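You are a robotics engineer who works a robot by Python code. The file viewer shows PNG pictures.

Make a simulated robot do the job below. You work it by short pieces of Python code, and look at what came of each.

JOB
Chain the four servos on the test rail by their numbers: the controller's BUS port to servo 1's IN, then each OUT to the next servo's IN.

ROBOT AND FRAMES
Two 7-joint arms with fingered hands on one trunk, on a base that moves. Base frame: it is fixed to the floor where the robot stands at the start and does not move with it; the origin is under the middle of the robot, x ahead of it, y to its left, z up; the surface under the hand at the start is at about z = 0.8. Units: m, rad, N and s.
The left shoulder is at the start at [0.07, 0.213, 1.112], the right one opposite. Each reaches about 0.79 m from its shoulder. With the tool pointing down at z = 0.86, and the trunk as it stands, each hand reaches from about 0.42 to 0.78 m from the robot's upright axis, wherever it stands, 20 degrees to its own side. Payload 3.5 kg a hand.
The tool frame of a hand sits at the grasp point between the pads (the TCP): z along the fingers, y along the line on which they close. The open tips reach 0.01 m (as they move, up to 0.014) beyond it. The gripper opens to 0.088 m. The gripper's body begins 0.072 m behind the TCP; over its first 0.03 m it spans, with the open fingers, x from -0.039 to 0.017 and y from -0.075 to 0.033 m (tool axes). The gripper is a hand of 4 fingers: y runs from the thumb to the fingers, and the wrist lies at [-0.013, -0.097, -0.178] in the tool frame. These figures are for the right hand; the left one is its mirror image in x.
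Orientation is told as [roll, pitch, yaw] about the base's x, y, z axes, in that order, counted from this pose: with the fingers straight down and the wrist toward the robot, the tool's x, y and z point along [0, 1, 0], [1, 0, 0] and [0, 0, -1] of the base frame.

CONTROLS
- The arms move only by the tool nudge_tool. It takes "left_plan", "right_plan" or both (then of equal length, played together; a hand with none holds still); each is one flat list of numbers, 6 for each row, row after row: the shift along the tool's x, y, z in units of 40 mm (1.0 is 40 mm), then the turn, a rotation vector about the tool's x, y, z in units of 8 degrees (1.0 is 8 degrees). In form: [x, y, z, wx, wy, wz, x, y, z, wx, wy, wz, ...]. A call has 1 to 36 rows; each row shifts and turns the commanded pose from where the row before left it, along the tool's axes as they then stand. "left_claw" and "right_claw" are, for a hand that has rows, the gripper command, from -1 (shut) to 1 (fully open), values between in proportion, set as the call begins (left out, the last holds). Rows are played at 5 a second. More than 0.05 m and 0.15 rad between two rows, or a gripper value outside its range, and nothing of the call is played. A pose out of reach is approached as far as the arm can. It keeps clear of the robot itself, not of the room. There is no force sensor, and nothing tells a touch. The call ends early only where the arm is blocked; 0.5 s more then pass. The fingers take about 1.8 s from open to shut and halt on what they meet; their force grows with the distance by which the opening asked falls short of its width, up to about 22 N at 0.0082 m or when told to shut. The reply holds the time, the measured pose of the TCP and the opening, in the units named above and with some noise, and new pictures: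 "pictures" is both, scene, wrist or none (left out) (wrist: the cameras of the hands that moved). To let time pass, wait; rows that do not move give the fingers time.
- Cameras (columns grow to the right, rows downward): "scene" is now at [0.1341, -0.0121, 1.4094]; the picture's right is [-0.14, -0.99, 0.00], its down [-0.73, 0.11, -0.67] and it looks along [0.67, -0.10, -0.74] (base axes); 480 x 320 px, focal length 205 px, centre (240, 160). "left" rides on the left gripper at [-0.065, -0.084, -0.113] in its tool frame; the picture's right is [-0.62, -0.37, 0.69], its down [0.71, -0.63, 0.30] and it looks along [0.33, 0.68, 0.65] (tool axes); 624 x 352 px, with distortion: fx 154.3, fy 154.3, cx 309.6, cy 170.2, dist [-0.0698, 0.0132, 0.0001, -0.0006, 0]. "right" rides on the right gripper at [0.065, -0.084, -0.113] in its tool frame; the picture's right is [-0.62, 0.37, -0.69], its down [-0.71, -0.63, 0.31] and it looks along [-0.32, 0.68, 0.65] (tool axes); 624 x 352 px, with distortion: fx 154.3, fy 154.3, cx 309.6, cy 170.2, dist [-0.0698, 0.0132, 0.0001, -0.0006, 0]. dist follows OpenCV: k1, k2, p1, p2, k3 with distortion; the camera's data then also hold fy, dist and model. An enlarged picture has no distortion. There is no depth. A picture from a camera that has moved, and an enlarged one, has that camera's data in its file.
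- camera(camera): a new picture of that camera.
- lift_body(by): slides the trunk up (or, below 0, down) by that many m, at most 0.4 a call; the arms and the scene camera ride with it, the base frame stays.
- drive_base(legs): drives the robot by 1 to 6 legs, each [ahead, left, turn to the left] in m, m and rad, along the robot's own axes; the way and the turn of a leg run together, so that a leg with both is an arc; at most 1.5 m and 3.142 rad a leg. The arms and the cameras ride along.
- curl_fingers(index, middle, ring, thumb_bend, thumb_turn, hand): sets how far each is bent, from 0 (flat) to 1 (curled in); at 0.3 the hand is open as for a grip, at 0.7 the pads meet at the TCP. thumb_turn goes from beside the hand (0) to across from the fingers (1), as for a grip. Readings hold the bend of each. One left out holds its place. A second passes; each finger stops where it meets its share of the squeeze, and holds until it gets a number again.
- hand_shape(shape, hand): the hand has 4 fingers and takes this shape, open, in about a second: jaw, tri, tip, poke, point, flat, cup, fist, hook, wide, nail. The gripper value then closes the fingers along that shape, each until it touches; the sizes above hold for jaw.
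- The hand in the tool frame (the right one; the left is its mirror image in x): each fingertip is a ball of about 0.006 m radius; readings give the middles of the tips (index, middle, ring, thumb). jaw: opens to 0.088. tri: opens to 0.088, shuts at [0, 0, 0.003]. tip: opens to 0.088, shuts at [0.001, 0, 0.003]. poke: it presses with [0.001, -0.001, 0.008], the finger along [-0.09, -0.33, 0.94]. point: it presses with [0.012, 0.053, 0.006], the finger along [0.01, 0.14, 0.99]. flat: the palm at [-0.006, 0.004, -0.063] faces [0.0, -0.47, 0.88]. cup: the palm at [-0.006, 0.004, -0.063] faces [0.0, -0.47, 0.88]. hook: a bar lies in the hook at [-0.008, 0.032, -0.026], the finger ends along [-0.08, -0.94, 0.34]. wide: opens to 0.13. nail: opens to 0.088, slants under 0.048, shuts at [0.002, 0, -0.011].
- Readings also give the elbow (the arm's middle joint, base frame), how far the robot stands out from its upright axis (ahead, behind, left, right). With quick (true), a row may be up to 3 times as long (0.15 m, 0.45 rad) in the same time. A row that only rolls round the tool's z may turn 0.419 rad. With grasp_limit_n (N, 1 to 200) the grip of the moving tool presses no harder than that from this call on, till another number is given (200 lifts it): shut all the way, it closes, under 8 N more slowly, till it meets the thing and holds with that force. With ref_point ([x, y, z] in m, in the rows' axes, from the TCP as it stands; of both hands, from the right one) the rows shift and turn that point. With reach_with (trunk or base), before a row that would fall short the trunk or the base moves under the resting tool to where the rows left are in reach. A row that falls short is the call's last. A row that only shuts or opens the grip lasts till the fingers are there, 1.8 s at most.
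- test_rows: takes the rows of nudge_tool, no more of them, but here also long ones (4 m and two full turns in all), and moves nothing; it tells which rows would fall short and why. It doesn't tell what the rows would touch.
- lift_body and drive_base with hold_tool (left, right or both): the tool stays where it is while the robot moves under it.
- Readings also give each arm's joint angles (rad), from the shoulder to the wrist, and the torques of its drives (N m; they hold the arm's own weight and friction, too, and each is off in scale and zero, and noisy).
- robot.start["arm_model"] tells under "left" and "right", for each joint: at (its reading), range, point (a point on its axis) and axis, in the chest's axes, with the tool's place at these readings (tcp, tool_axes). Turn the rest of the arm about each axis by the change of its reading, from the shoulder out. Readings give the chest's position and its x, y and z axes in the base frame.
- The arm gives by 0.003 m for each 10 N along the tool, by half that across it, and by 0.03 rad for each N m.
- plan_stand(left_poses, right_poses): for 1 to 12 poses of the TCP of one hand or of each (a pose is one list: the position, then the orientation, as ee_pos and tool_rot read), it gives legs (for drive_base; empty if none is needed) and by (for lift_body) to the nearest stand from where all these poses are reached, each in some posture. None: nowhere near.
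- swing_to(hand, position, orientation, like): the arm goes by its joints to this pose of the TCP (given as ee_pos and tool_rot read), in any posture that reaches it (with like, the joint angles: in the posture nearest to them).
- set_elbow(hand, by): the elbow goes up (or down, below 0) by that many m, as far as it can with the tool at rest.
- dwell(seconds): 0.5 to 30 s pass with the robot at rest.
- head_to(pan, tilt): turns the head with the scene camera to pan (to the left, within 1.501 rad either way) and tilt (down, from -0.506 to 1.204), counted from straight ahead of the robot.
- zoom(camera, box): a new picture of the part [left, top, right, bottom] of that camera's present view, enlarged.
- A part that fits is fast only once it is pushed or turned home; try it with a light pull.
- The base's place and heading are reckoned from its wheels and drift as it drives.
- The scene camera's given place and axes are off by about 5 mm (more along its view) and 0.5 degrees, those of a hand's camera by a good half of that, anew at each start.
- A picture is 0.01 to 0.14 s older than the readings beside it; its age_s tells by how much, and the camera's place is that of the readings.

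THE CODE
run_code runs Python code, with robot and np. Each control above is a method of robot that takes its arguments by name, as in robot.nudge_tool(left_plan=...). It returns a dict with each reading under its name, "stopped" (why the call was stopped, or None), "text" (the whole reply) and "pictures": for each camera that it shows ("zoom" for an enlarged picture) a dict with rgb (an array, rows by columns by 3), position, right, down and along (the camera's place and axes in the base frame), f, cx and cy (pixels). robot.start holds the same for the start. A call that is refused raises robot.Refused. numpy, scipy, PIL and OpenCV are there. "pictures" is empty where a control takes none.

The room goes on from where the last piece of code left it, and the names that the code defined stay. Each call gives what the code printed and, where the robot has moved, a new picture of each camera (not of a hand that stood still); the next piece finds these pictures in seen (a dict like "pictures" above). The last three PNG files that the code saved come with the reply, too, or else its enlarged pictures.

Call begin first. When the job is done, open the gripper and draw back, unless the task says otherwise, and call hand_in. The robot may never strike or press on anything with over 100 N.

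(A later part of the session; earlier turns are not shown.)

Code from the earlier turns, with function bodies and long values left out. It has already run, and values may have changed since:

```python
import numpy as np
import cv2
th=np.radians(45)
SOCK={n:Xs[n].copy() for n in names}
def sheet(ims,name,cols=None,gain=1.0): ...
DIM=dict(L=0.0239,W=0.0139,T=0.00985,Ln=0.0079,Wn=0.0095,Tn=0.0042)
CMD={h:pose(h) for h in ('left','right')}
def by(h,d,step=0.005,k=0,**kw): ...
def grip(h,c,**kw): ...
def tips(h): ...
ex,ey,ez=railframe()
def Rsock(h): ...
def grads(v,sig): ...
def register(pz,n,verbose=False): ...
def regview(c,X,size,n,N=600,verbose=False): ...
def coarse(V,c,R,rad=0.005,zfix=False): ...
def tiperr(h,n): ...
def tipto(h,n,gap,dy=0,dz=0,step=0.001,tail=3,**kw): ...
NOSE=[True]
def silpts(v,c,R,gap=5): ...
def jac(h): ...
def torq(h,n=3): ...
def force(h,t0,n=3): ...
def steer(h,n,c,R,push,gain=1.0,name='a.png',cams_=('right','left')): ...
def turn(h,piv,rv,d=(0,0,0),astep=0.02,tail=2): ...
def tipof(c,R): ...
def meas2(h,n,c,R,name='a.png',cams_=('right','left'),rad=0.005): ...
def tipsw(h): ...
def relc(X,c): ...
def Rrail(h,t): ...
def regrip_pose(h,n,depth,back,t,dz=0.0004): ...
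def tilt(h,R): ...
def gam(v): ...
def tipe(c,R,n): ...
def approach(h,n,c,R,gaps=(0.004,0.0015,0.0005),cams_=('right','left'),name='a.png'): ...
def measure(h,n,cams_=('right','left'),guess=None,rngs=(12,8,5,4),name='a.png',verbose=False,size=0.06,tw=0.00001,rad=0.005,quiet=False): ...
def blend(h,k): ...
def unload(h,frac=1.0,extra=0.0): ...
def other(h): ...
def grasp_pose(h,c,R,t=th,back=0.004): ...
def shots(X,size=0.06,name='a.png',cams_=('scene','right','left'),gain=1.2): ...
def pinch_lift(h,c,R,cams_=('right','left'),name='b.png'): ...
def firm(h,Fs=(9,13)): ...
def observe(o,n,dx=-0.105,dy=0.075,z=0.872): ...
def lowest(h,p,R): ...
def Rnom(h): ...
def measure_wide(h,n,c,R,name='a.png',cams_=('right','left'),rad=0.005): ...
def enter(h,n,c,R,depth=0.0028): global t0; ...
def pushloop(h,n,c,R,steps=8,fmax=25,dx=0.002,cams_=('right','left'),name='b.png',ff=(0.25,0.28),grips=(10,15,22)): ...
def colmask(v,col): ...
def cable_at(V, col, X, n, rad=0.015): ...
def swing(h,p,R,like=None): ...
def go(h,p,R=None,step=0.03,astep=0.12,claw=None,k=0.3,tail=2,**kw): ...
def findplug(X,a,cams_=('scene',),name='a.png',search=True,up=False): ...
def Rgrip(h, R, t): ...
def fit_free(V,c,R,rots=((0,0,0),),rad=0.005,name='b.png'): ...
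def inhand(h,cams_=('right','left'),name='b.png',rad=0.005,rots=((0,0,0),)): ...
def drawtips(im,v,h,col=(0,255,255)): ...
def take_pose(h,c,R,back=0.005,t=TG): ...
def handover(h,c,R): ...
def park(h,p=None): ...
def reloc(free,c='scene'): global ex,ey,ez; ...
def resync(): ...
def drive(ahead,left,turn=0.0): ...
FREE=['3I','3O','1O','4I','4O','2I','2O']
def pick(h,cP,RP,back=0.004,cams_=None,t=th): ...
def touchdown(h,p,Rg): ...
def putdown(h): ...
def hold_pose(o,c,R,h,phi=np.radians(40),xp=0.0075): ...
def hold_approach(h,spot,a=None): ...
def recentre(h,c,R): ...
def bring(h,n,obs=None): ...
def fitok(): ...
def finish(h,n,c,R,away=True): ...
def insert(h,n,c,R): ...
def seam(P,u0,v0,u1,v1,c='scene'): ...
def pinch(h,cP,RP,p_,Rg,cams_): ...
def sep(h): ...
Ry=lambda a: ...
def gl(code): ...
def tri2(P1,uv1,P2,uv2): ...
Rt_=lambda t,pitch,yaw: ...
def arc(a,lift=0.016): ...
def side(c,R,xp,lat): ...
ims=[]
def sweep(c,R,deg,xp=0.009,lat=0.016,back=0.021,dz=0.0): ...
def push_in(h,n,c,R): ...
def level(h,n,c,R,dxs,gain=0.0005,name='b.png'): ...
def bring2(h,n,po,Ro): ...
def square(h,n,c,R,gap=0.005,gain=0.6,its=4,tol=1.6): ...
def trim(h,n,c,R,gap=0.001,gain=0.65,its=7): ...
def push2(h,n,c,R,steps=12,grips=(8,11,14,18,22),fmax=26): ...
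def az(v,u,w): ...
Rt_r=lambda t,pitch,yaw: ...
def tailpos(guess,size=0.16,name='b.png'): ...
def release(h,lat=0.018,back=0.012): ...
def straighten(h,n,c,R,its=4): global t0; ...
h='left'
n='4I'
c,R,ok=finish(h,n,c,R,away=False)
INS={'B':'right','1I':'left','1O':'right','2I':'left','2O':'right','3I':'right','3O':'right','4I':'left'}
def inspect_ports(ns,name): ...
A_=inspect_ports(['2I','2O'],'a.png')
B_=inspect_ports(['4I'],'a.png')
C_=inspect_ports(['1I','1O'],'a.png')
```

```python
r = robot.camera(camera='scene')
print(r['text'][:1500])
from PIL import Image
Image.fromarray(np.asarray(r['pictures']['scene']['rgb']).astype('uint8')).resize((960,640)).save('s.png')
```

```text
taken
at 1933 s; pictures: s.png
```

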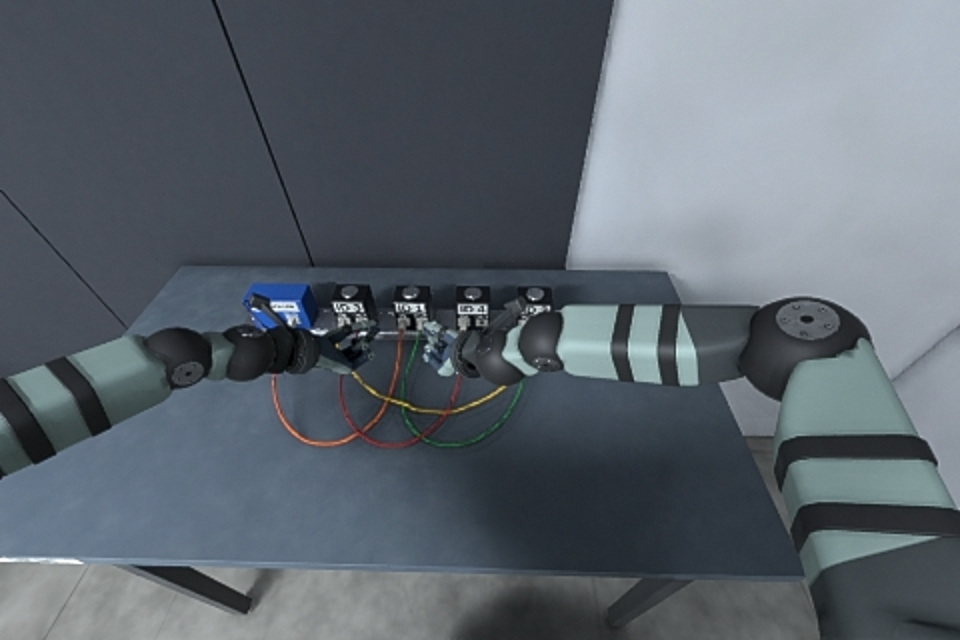

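```python
print({k:v.round(3) for k,v in SOCK.items()})
print(CMD['left'][0],CMD['right'][0])
drive(0,0.18)
print(CMD['left'][0],CMD['right'][0])
reloc(FREE)
ims=inspect_ports(['3I','3O'],'a.png')
sheet(ims,'a.png',cols=4)
```

```text
{'B': array([ 0.903, -0.055,  0.846]), '3I': array([ 0.898, -0.152,  0.846]), '3O': array([ 0.896, -0.186,  0.846]), '1I': array([ 0.892, -0.267,  0.846]), '1O': array([ 0.89 , -0.301,  0.846]), '4I': array([ 0.886, -0.382,  0.846]), '4O': array([ 0.885, -0.416,  0.846]), '2I': array([ 0.881, -0.497,  0.846]), '2O': array([ 0.879, -0.531,  0.846])}
[ 0.80861935 -0.23511686  0.91548   ] [ 0.80451695 -0.32477141  0.91491   ]
base [0.2155, -0.2067, -0.028]
[ 0.81568459 -0.0532733   0.91573093] [ 0.81118806 -0.14385894  0.9149236 ]
code88:12: RuntimeWarning: Mean of empty slice.
  A=np.array(A);B=np.array(B); ca,cb=A.mean(0),B.mean(0); Hh=(A-ca).T@(B-cb); an=np.arctan2(Hh[0,1]-Hh[1,0],Hh[0,0]+Hh[1,1])
numpy/_core/_methods.py:144: RuntimeWarning: invalid value encountered in scalar divide
  ret = ret.dtype.type(ret / rcount)
Traceback (most recent call last):
  File "code212", line 5, in <module>
    reloc(FREE)
    ~~~~~^^^^^^
  File "code88", line 12, in reloc
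    A=np.array(A);B=np.array(B); ca,cb=A.mean(0),B.mean(0); Hh=(A-ca).T@(B-cb); an=np.arctan2(Hh[0,1]-Hh[1,0],Hh[0,0]+Hh[1,1])
                                                                                              ~~^^^^^
IndexError: invalid index to scalar variable.
at 1939 s; pictures: scene, right, left, 4642_zoom.png
```

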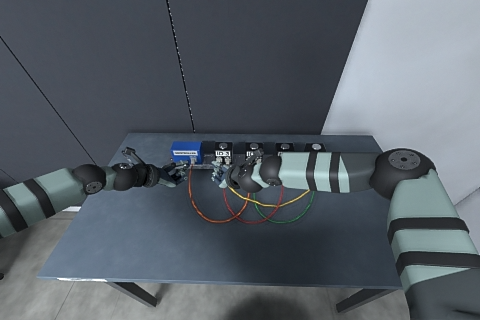

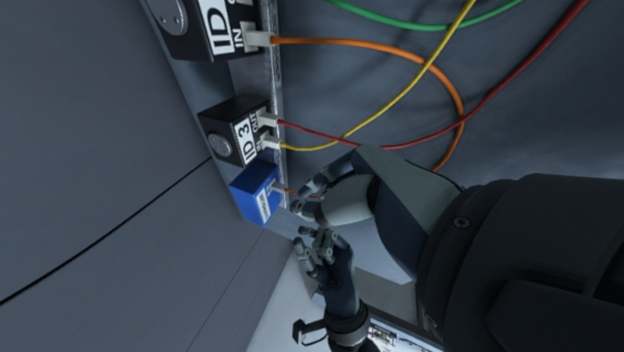

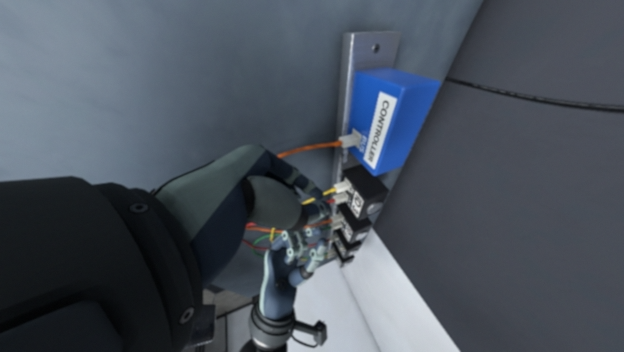

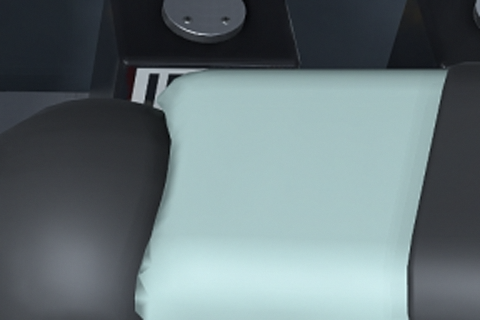

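```python
print({k:v.round(3) for k,v in SOCK.items()})
ims=inspect_ports(['3I','3O'],'a.png')
sheet(ims,'a.png',cols=4)
```

```text
{'B': array([ 0.903, -0.055,  0.846]), '3I': array([ 0.898, -0.152,  0.846]), '3O': array([ 0.896, -0.186,  0.846]), '1I': array([ 0.892, -0.267,  0.846]), '1O': array([ 0.89 , -0.301,  0.846]), '4I': array([ 0.886, -0.382,  0.846]), '4O': array([ 0.885, -0.416,  0.846]), '2I': array([ 0.881, -0.497,  0.846]), '2O': array([ 0.879, -0.531,  0.846])}
3I tip gap -7.65 dy -0.20 dz 0.76 mm | roll 1.3 pitch -0.8 yaw 0.2 deg
3O tip gap -7.86 dy 0.02 dz 0.65 mm | roll -0.2 pitch -0.2 yaw -0.5 deg
at 1942 s; pictures: scene, right, left, t.png, a.png
```

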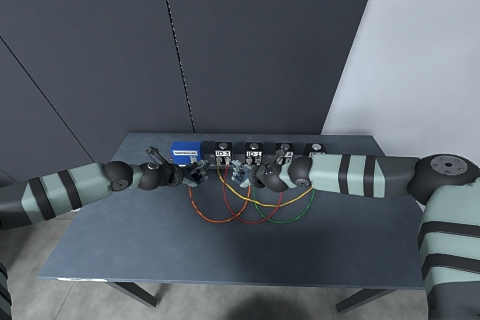

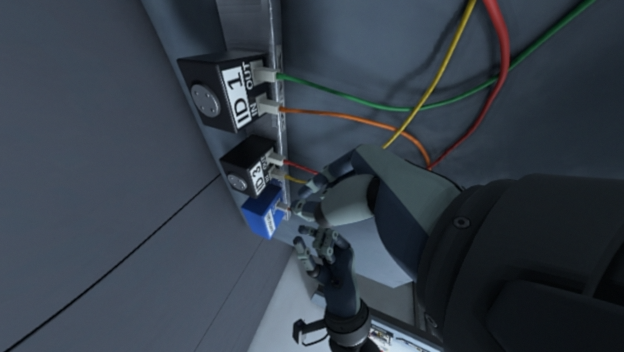

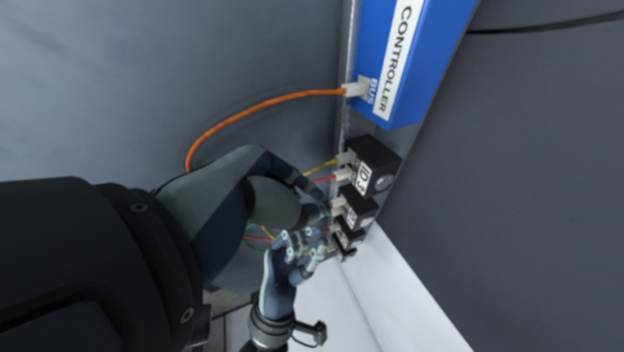

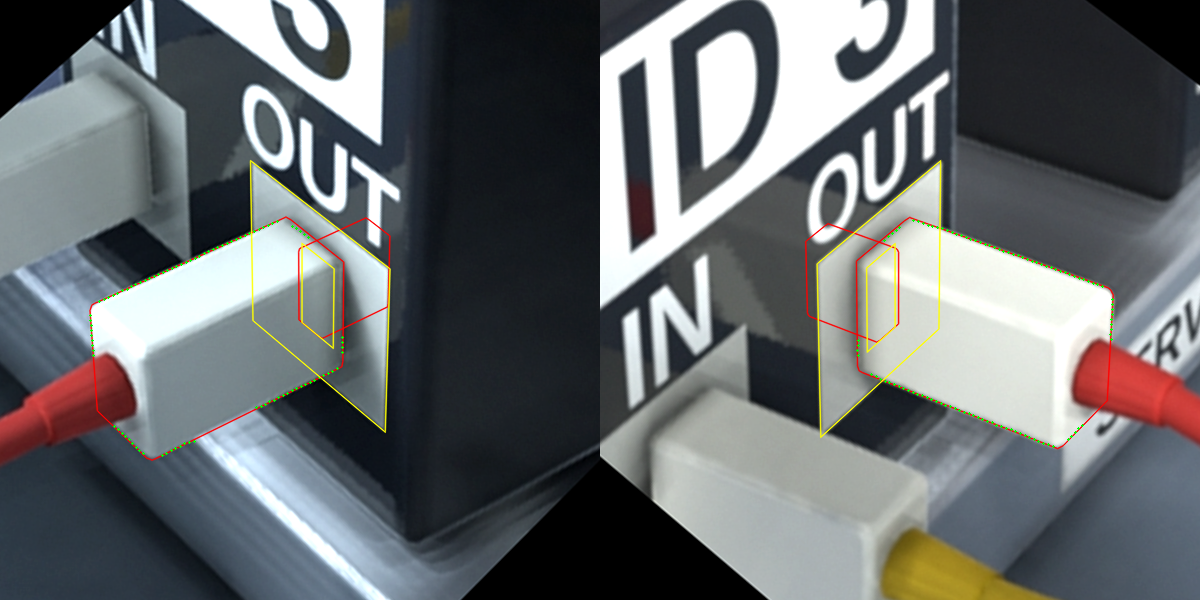

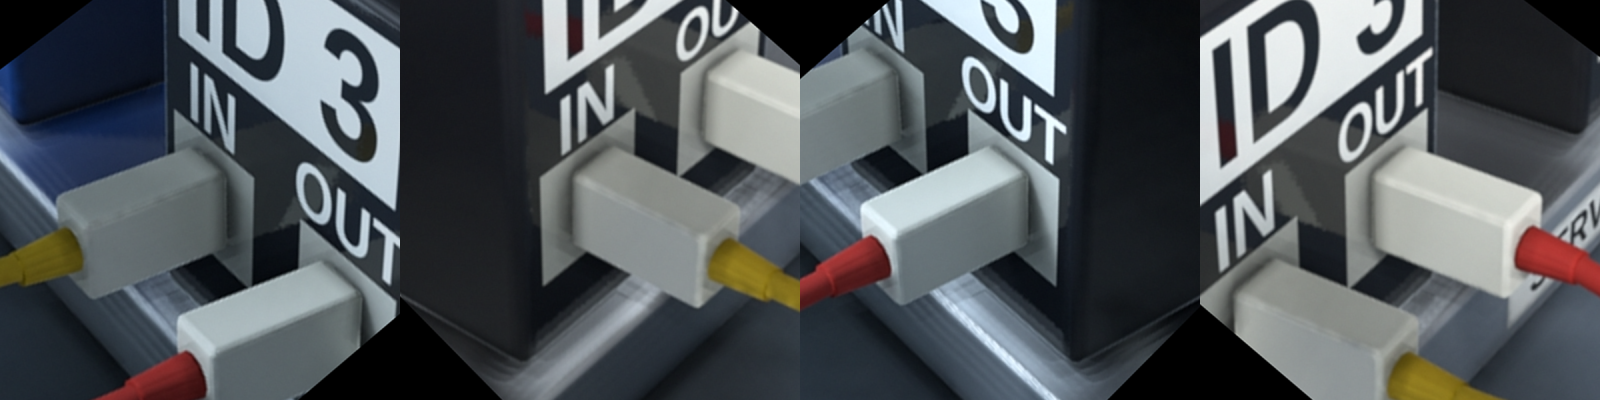

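```python
drive(0,0.11)
ims=inspect_ports(['B'],'a.png')
sheet(ims,'a.png',cols=2)
```

```text
base [0.2207, -0.1006, -0.038]
B tip gap -7.82 dy -0.19 dz 0.73 mm | roll 0.5 pitch -0.7 yaw -0.2 deg
at 1949 s; pictures: scene, right, left, t.png, a.png
```

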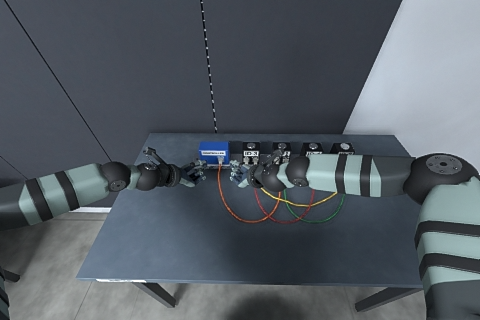

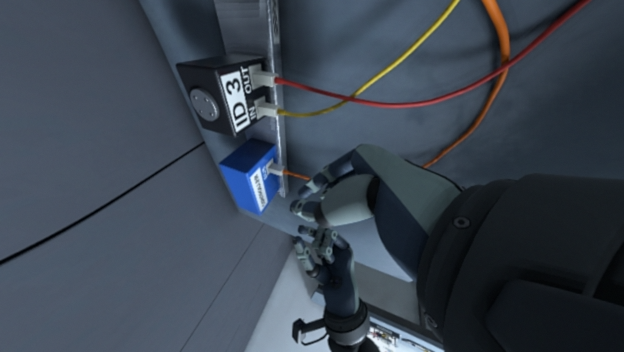

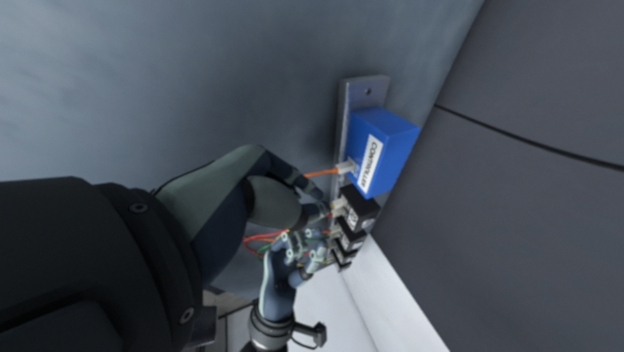

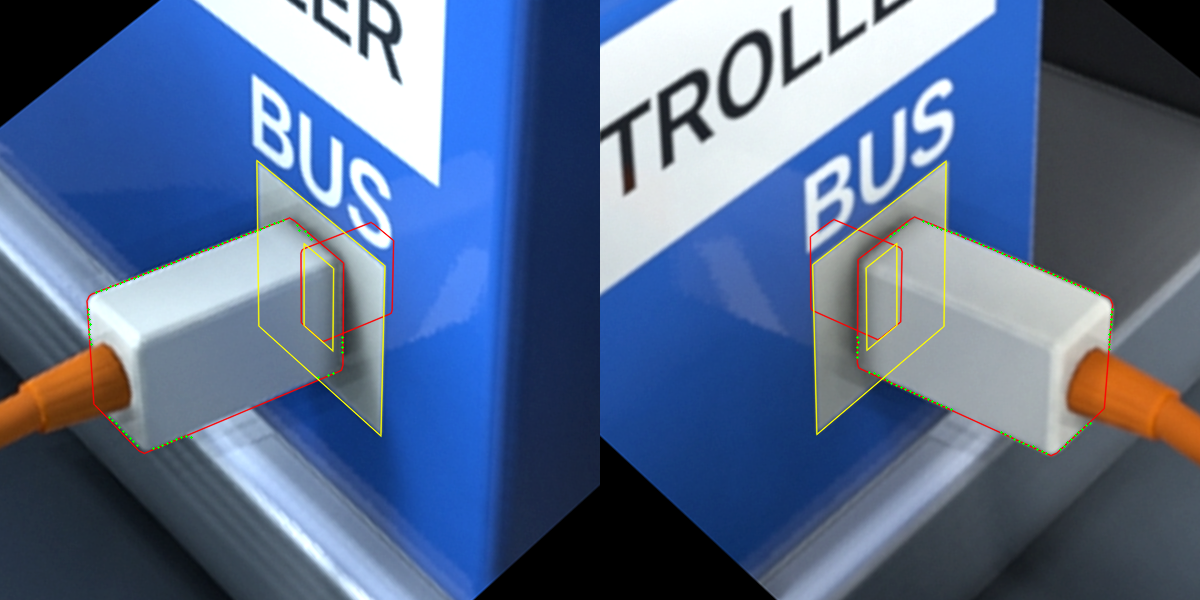

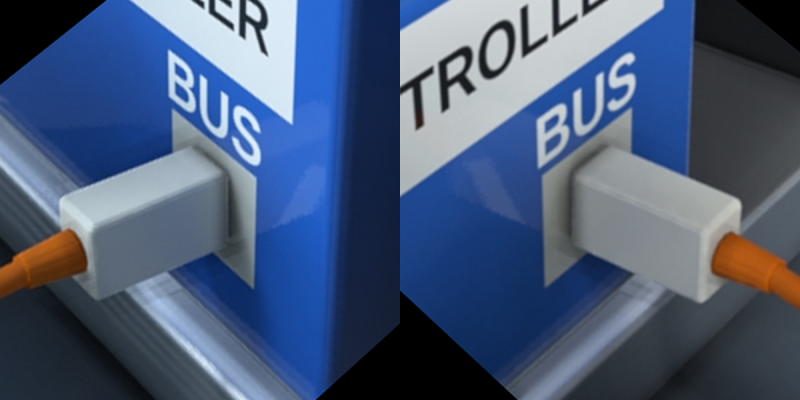

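```python
park('right'); park('left')
grip('right',1.0); grip('left',1.0)
drive(0,-0.19)
r=robot.camera(camera='scene')
z=robot.zoom(camera='scene',box=[150,120,330,240])
Image.fromarray(np.asarray(z['pictures']['zoom']['rgb']).astype('uint8')).resize((1200,800),Image.LANCZOS).save('a.png')
print(CMD['left'][0],CMD['right'][0])
```

```text
base [0.2083, -0.2884, -0.041]
[ 0.71468885 -0.02322801  0.97212272] [ 0.71145055 -0.56255226  0.97080943]
at 1980 s; pictures: scene, right, left, a.png
```

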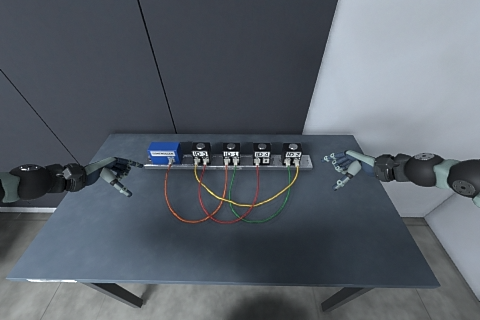

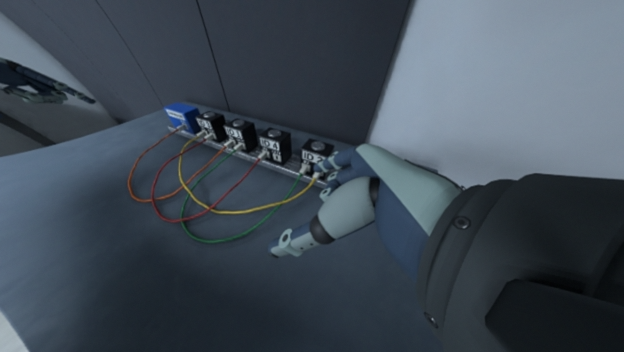

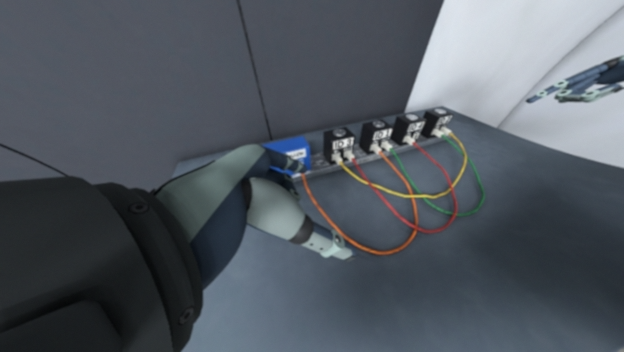

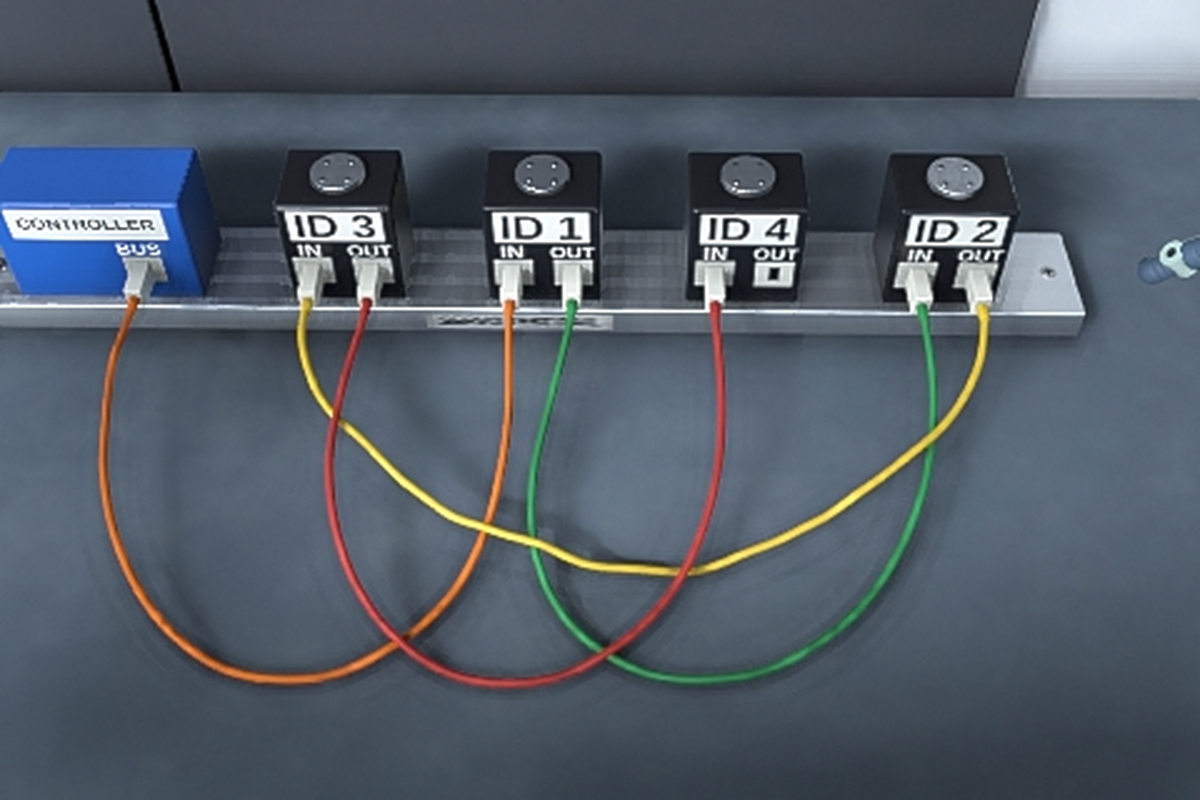

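```python
drive(-0.15,0)
robot.dwell(seconds=3)
z=robot.zoom(camera='scene',box=[155,95,315,202])
Image.fromarray(np.asarray(z['pictures']['zoom']['rgb']).astype('uint8')).resize((1200,800),Image.LANCZOS).save('a.png')
```

```text
base [0.0578, -0.2844, -0.042]
at 1992 s; pictures: scene, right, left, a.png
```

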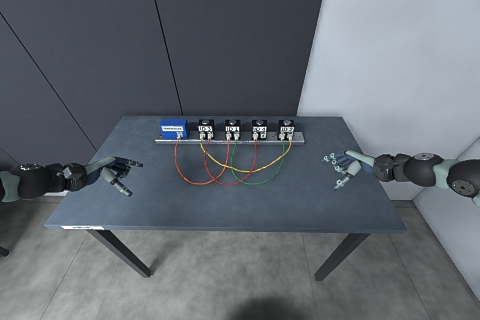

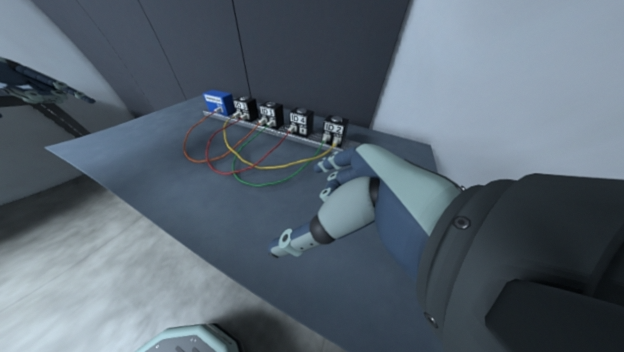

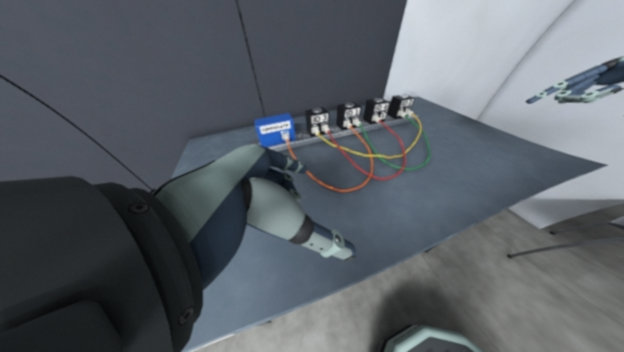

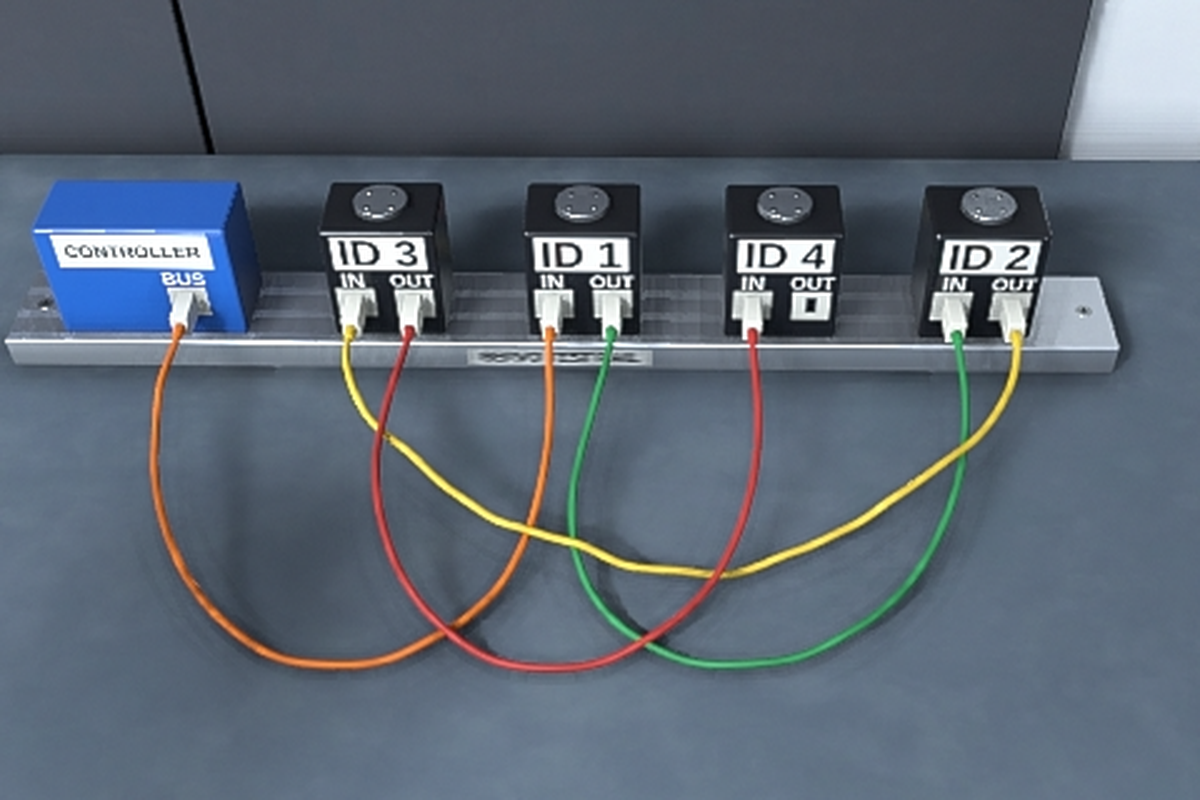

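Request:
hand_in()

```text
Handed in.
```

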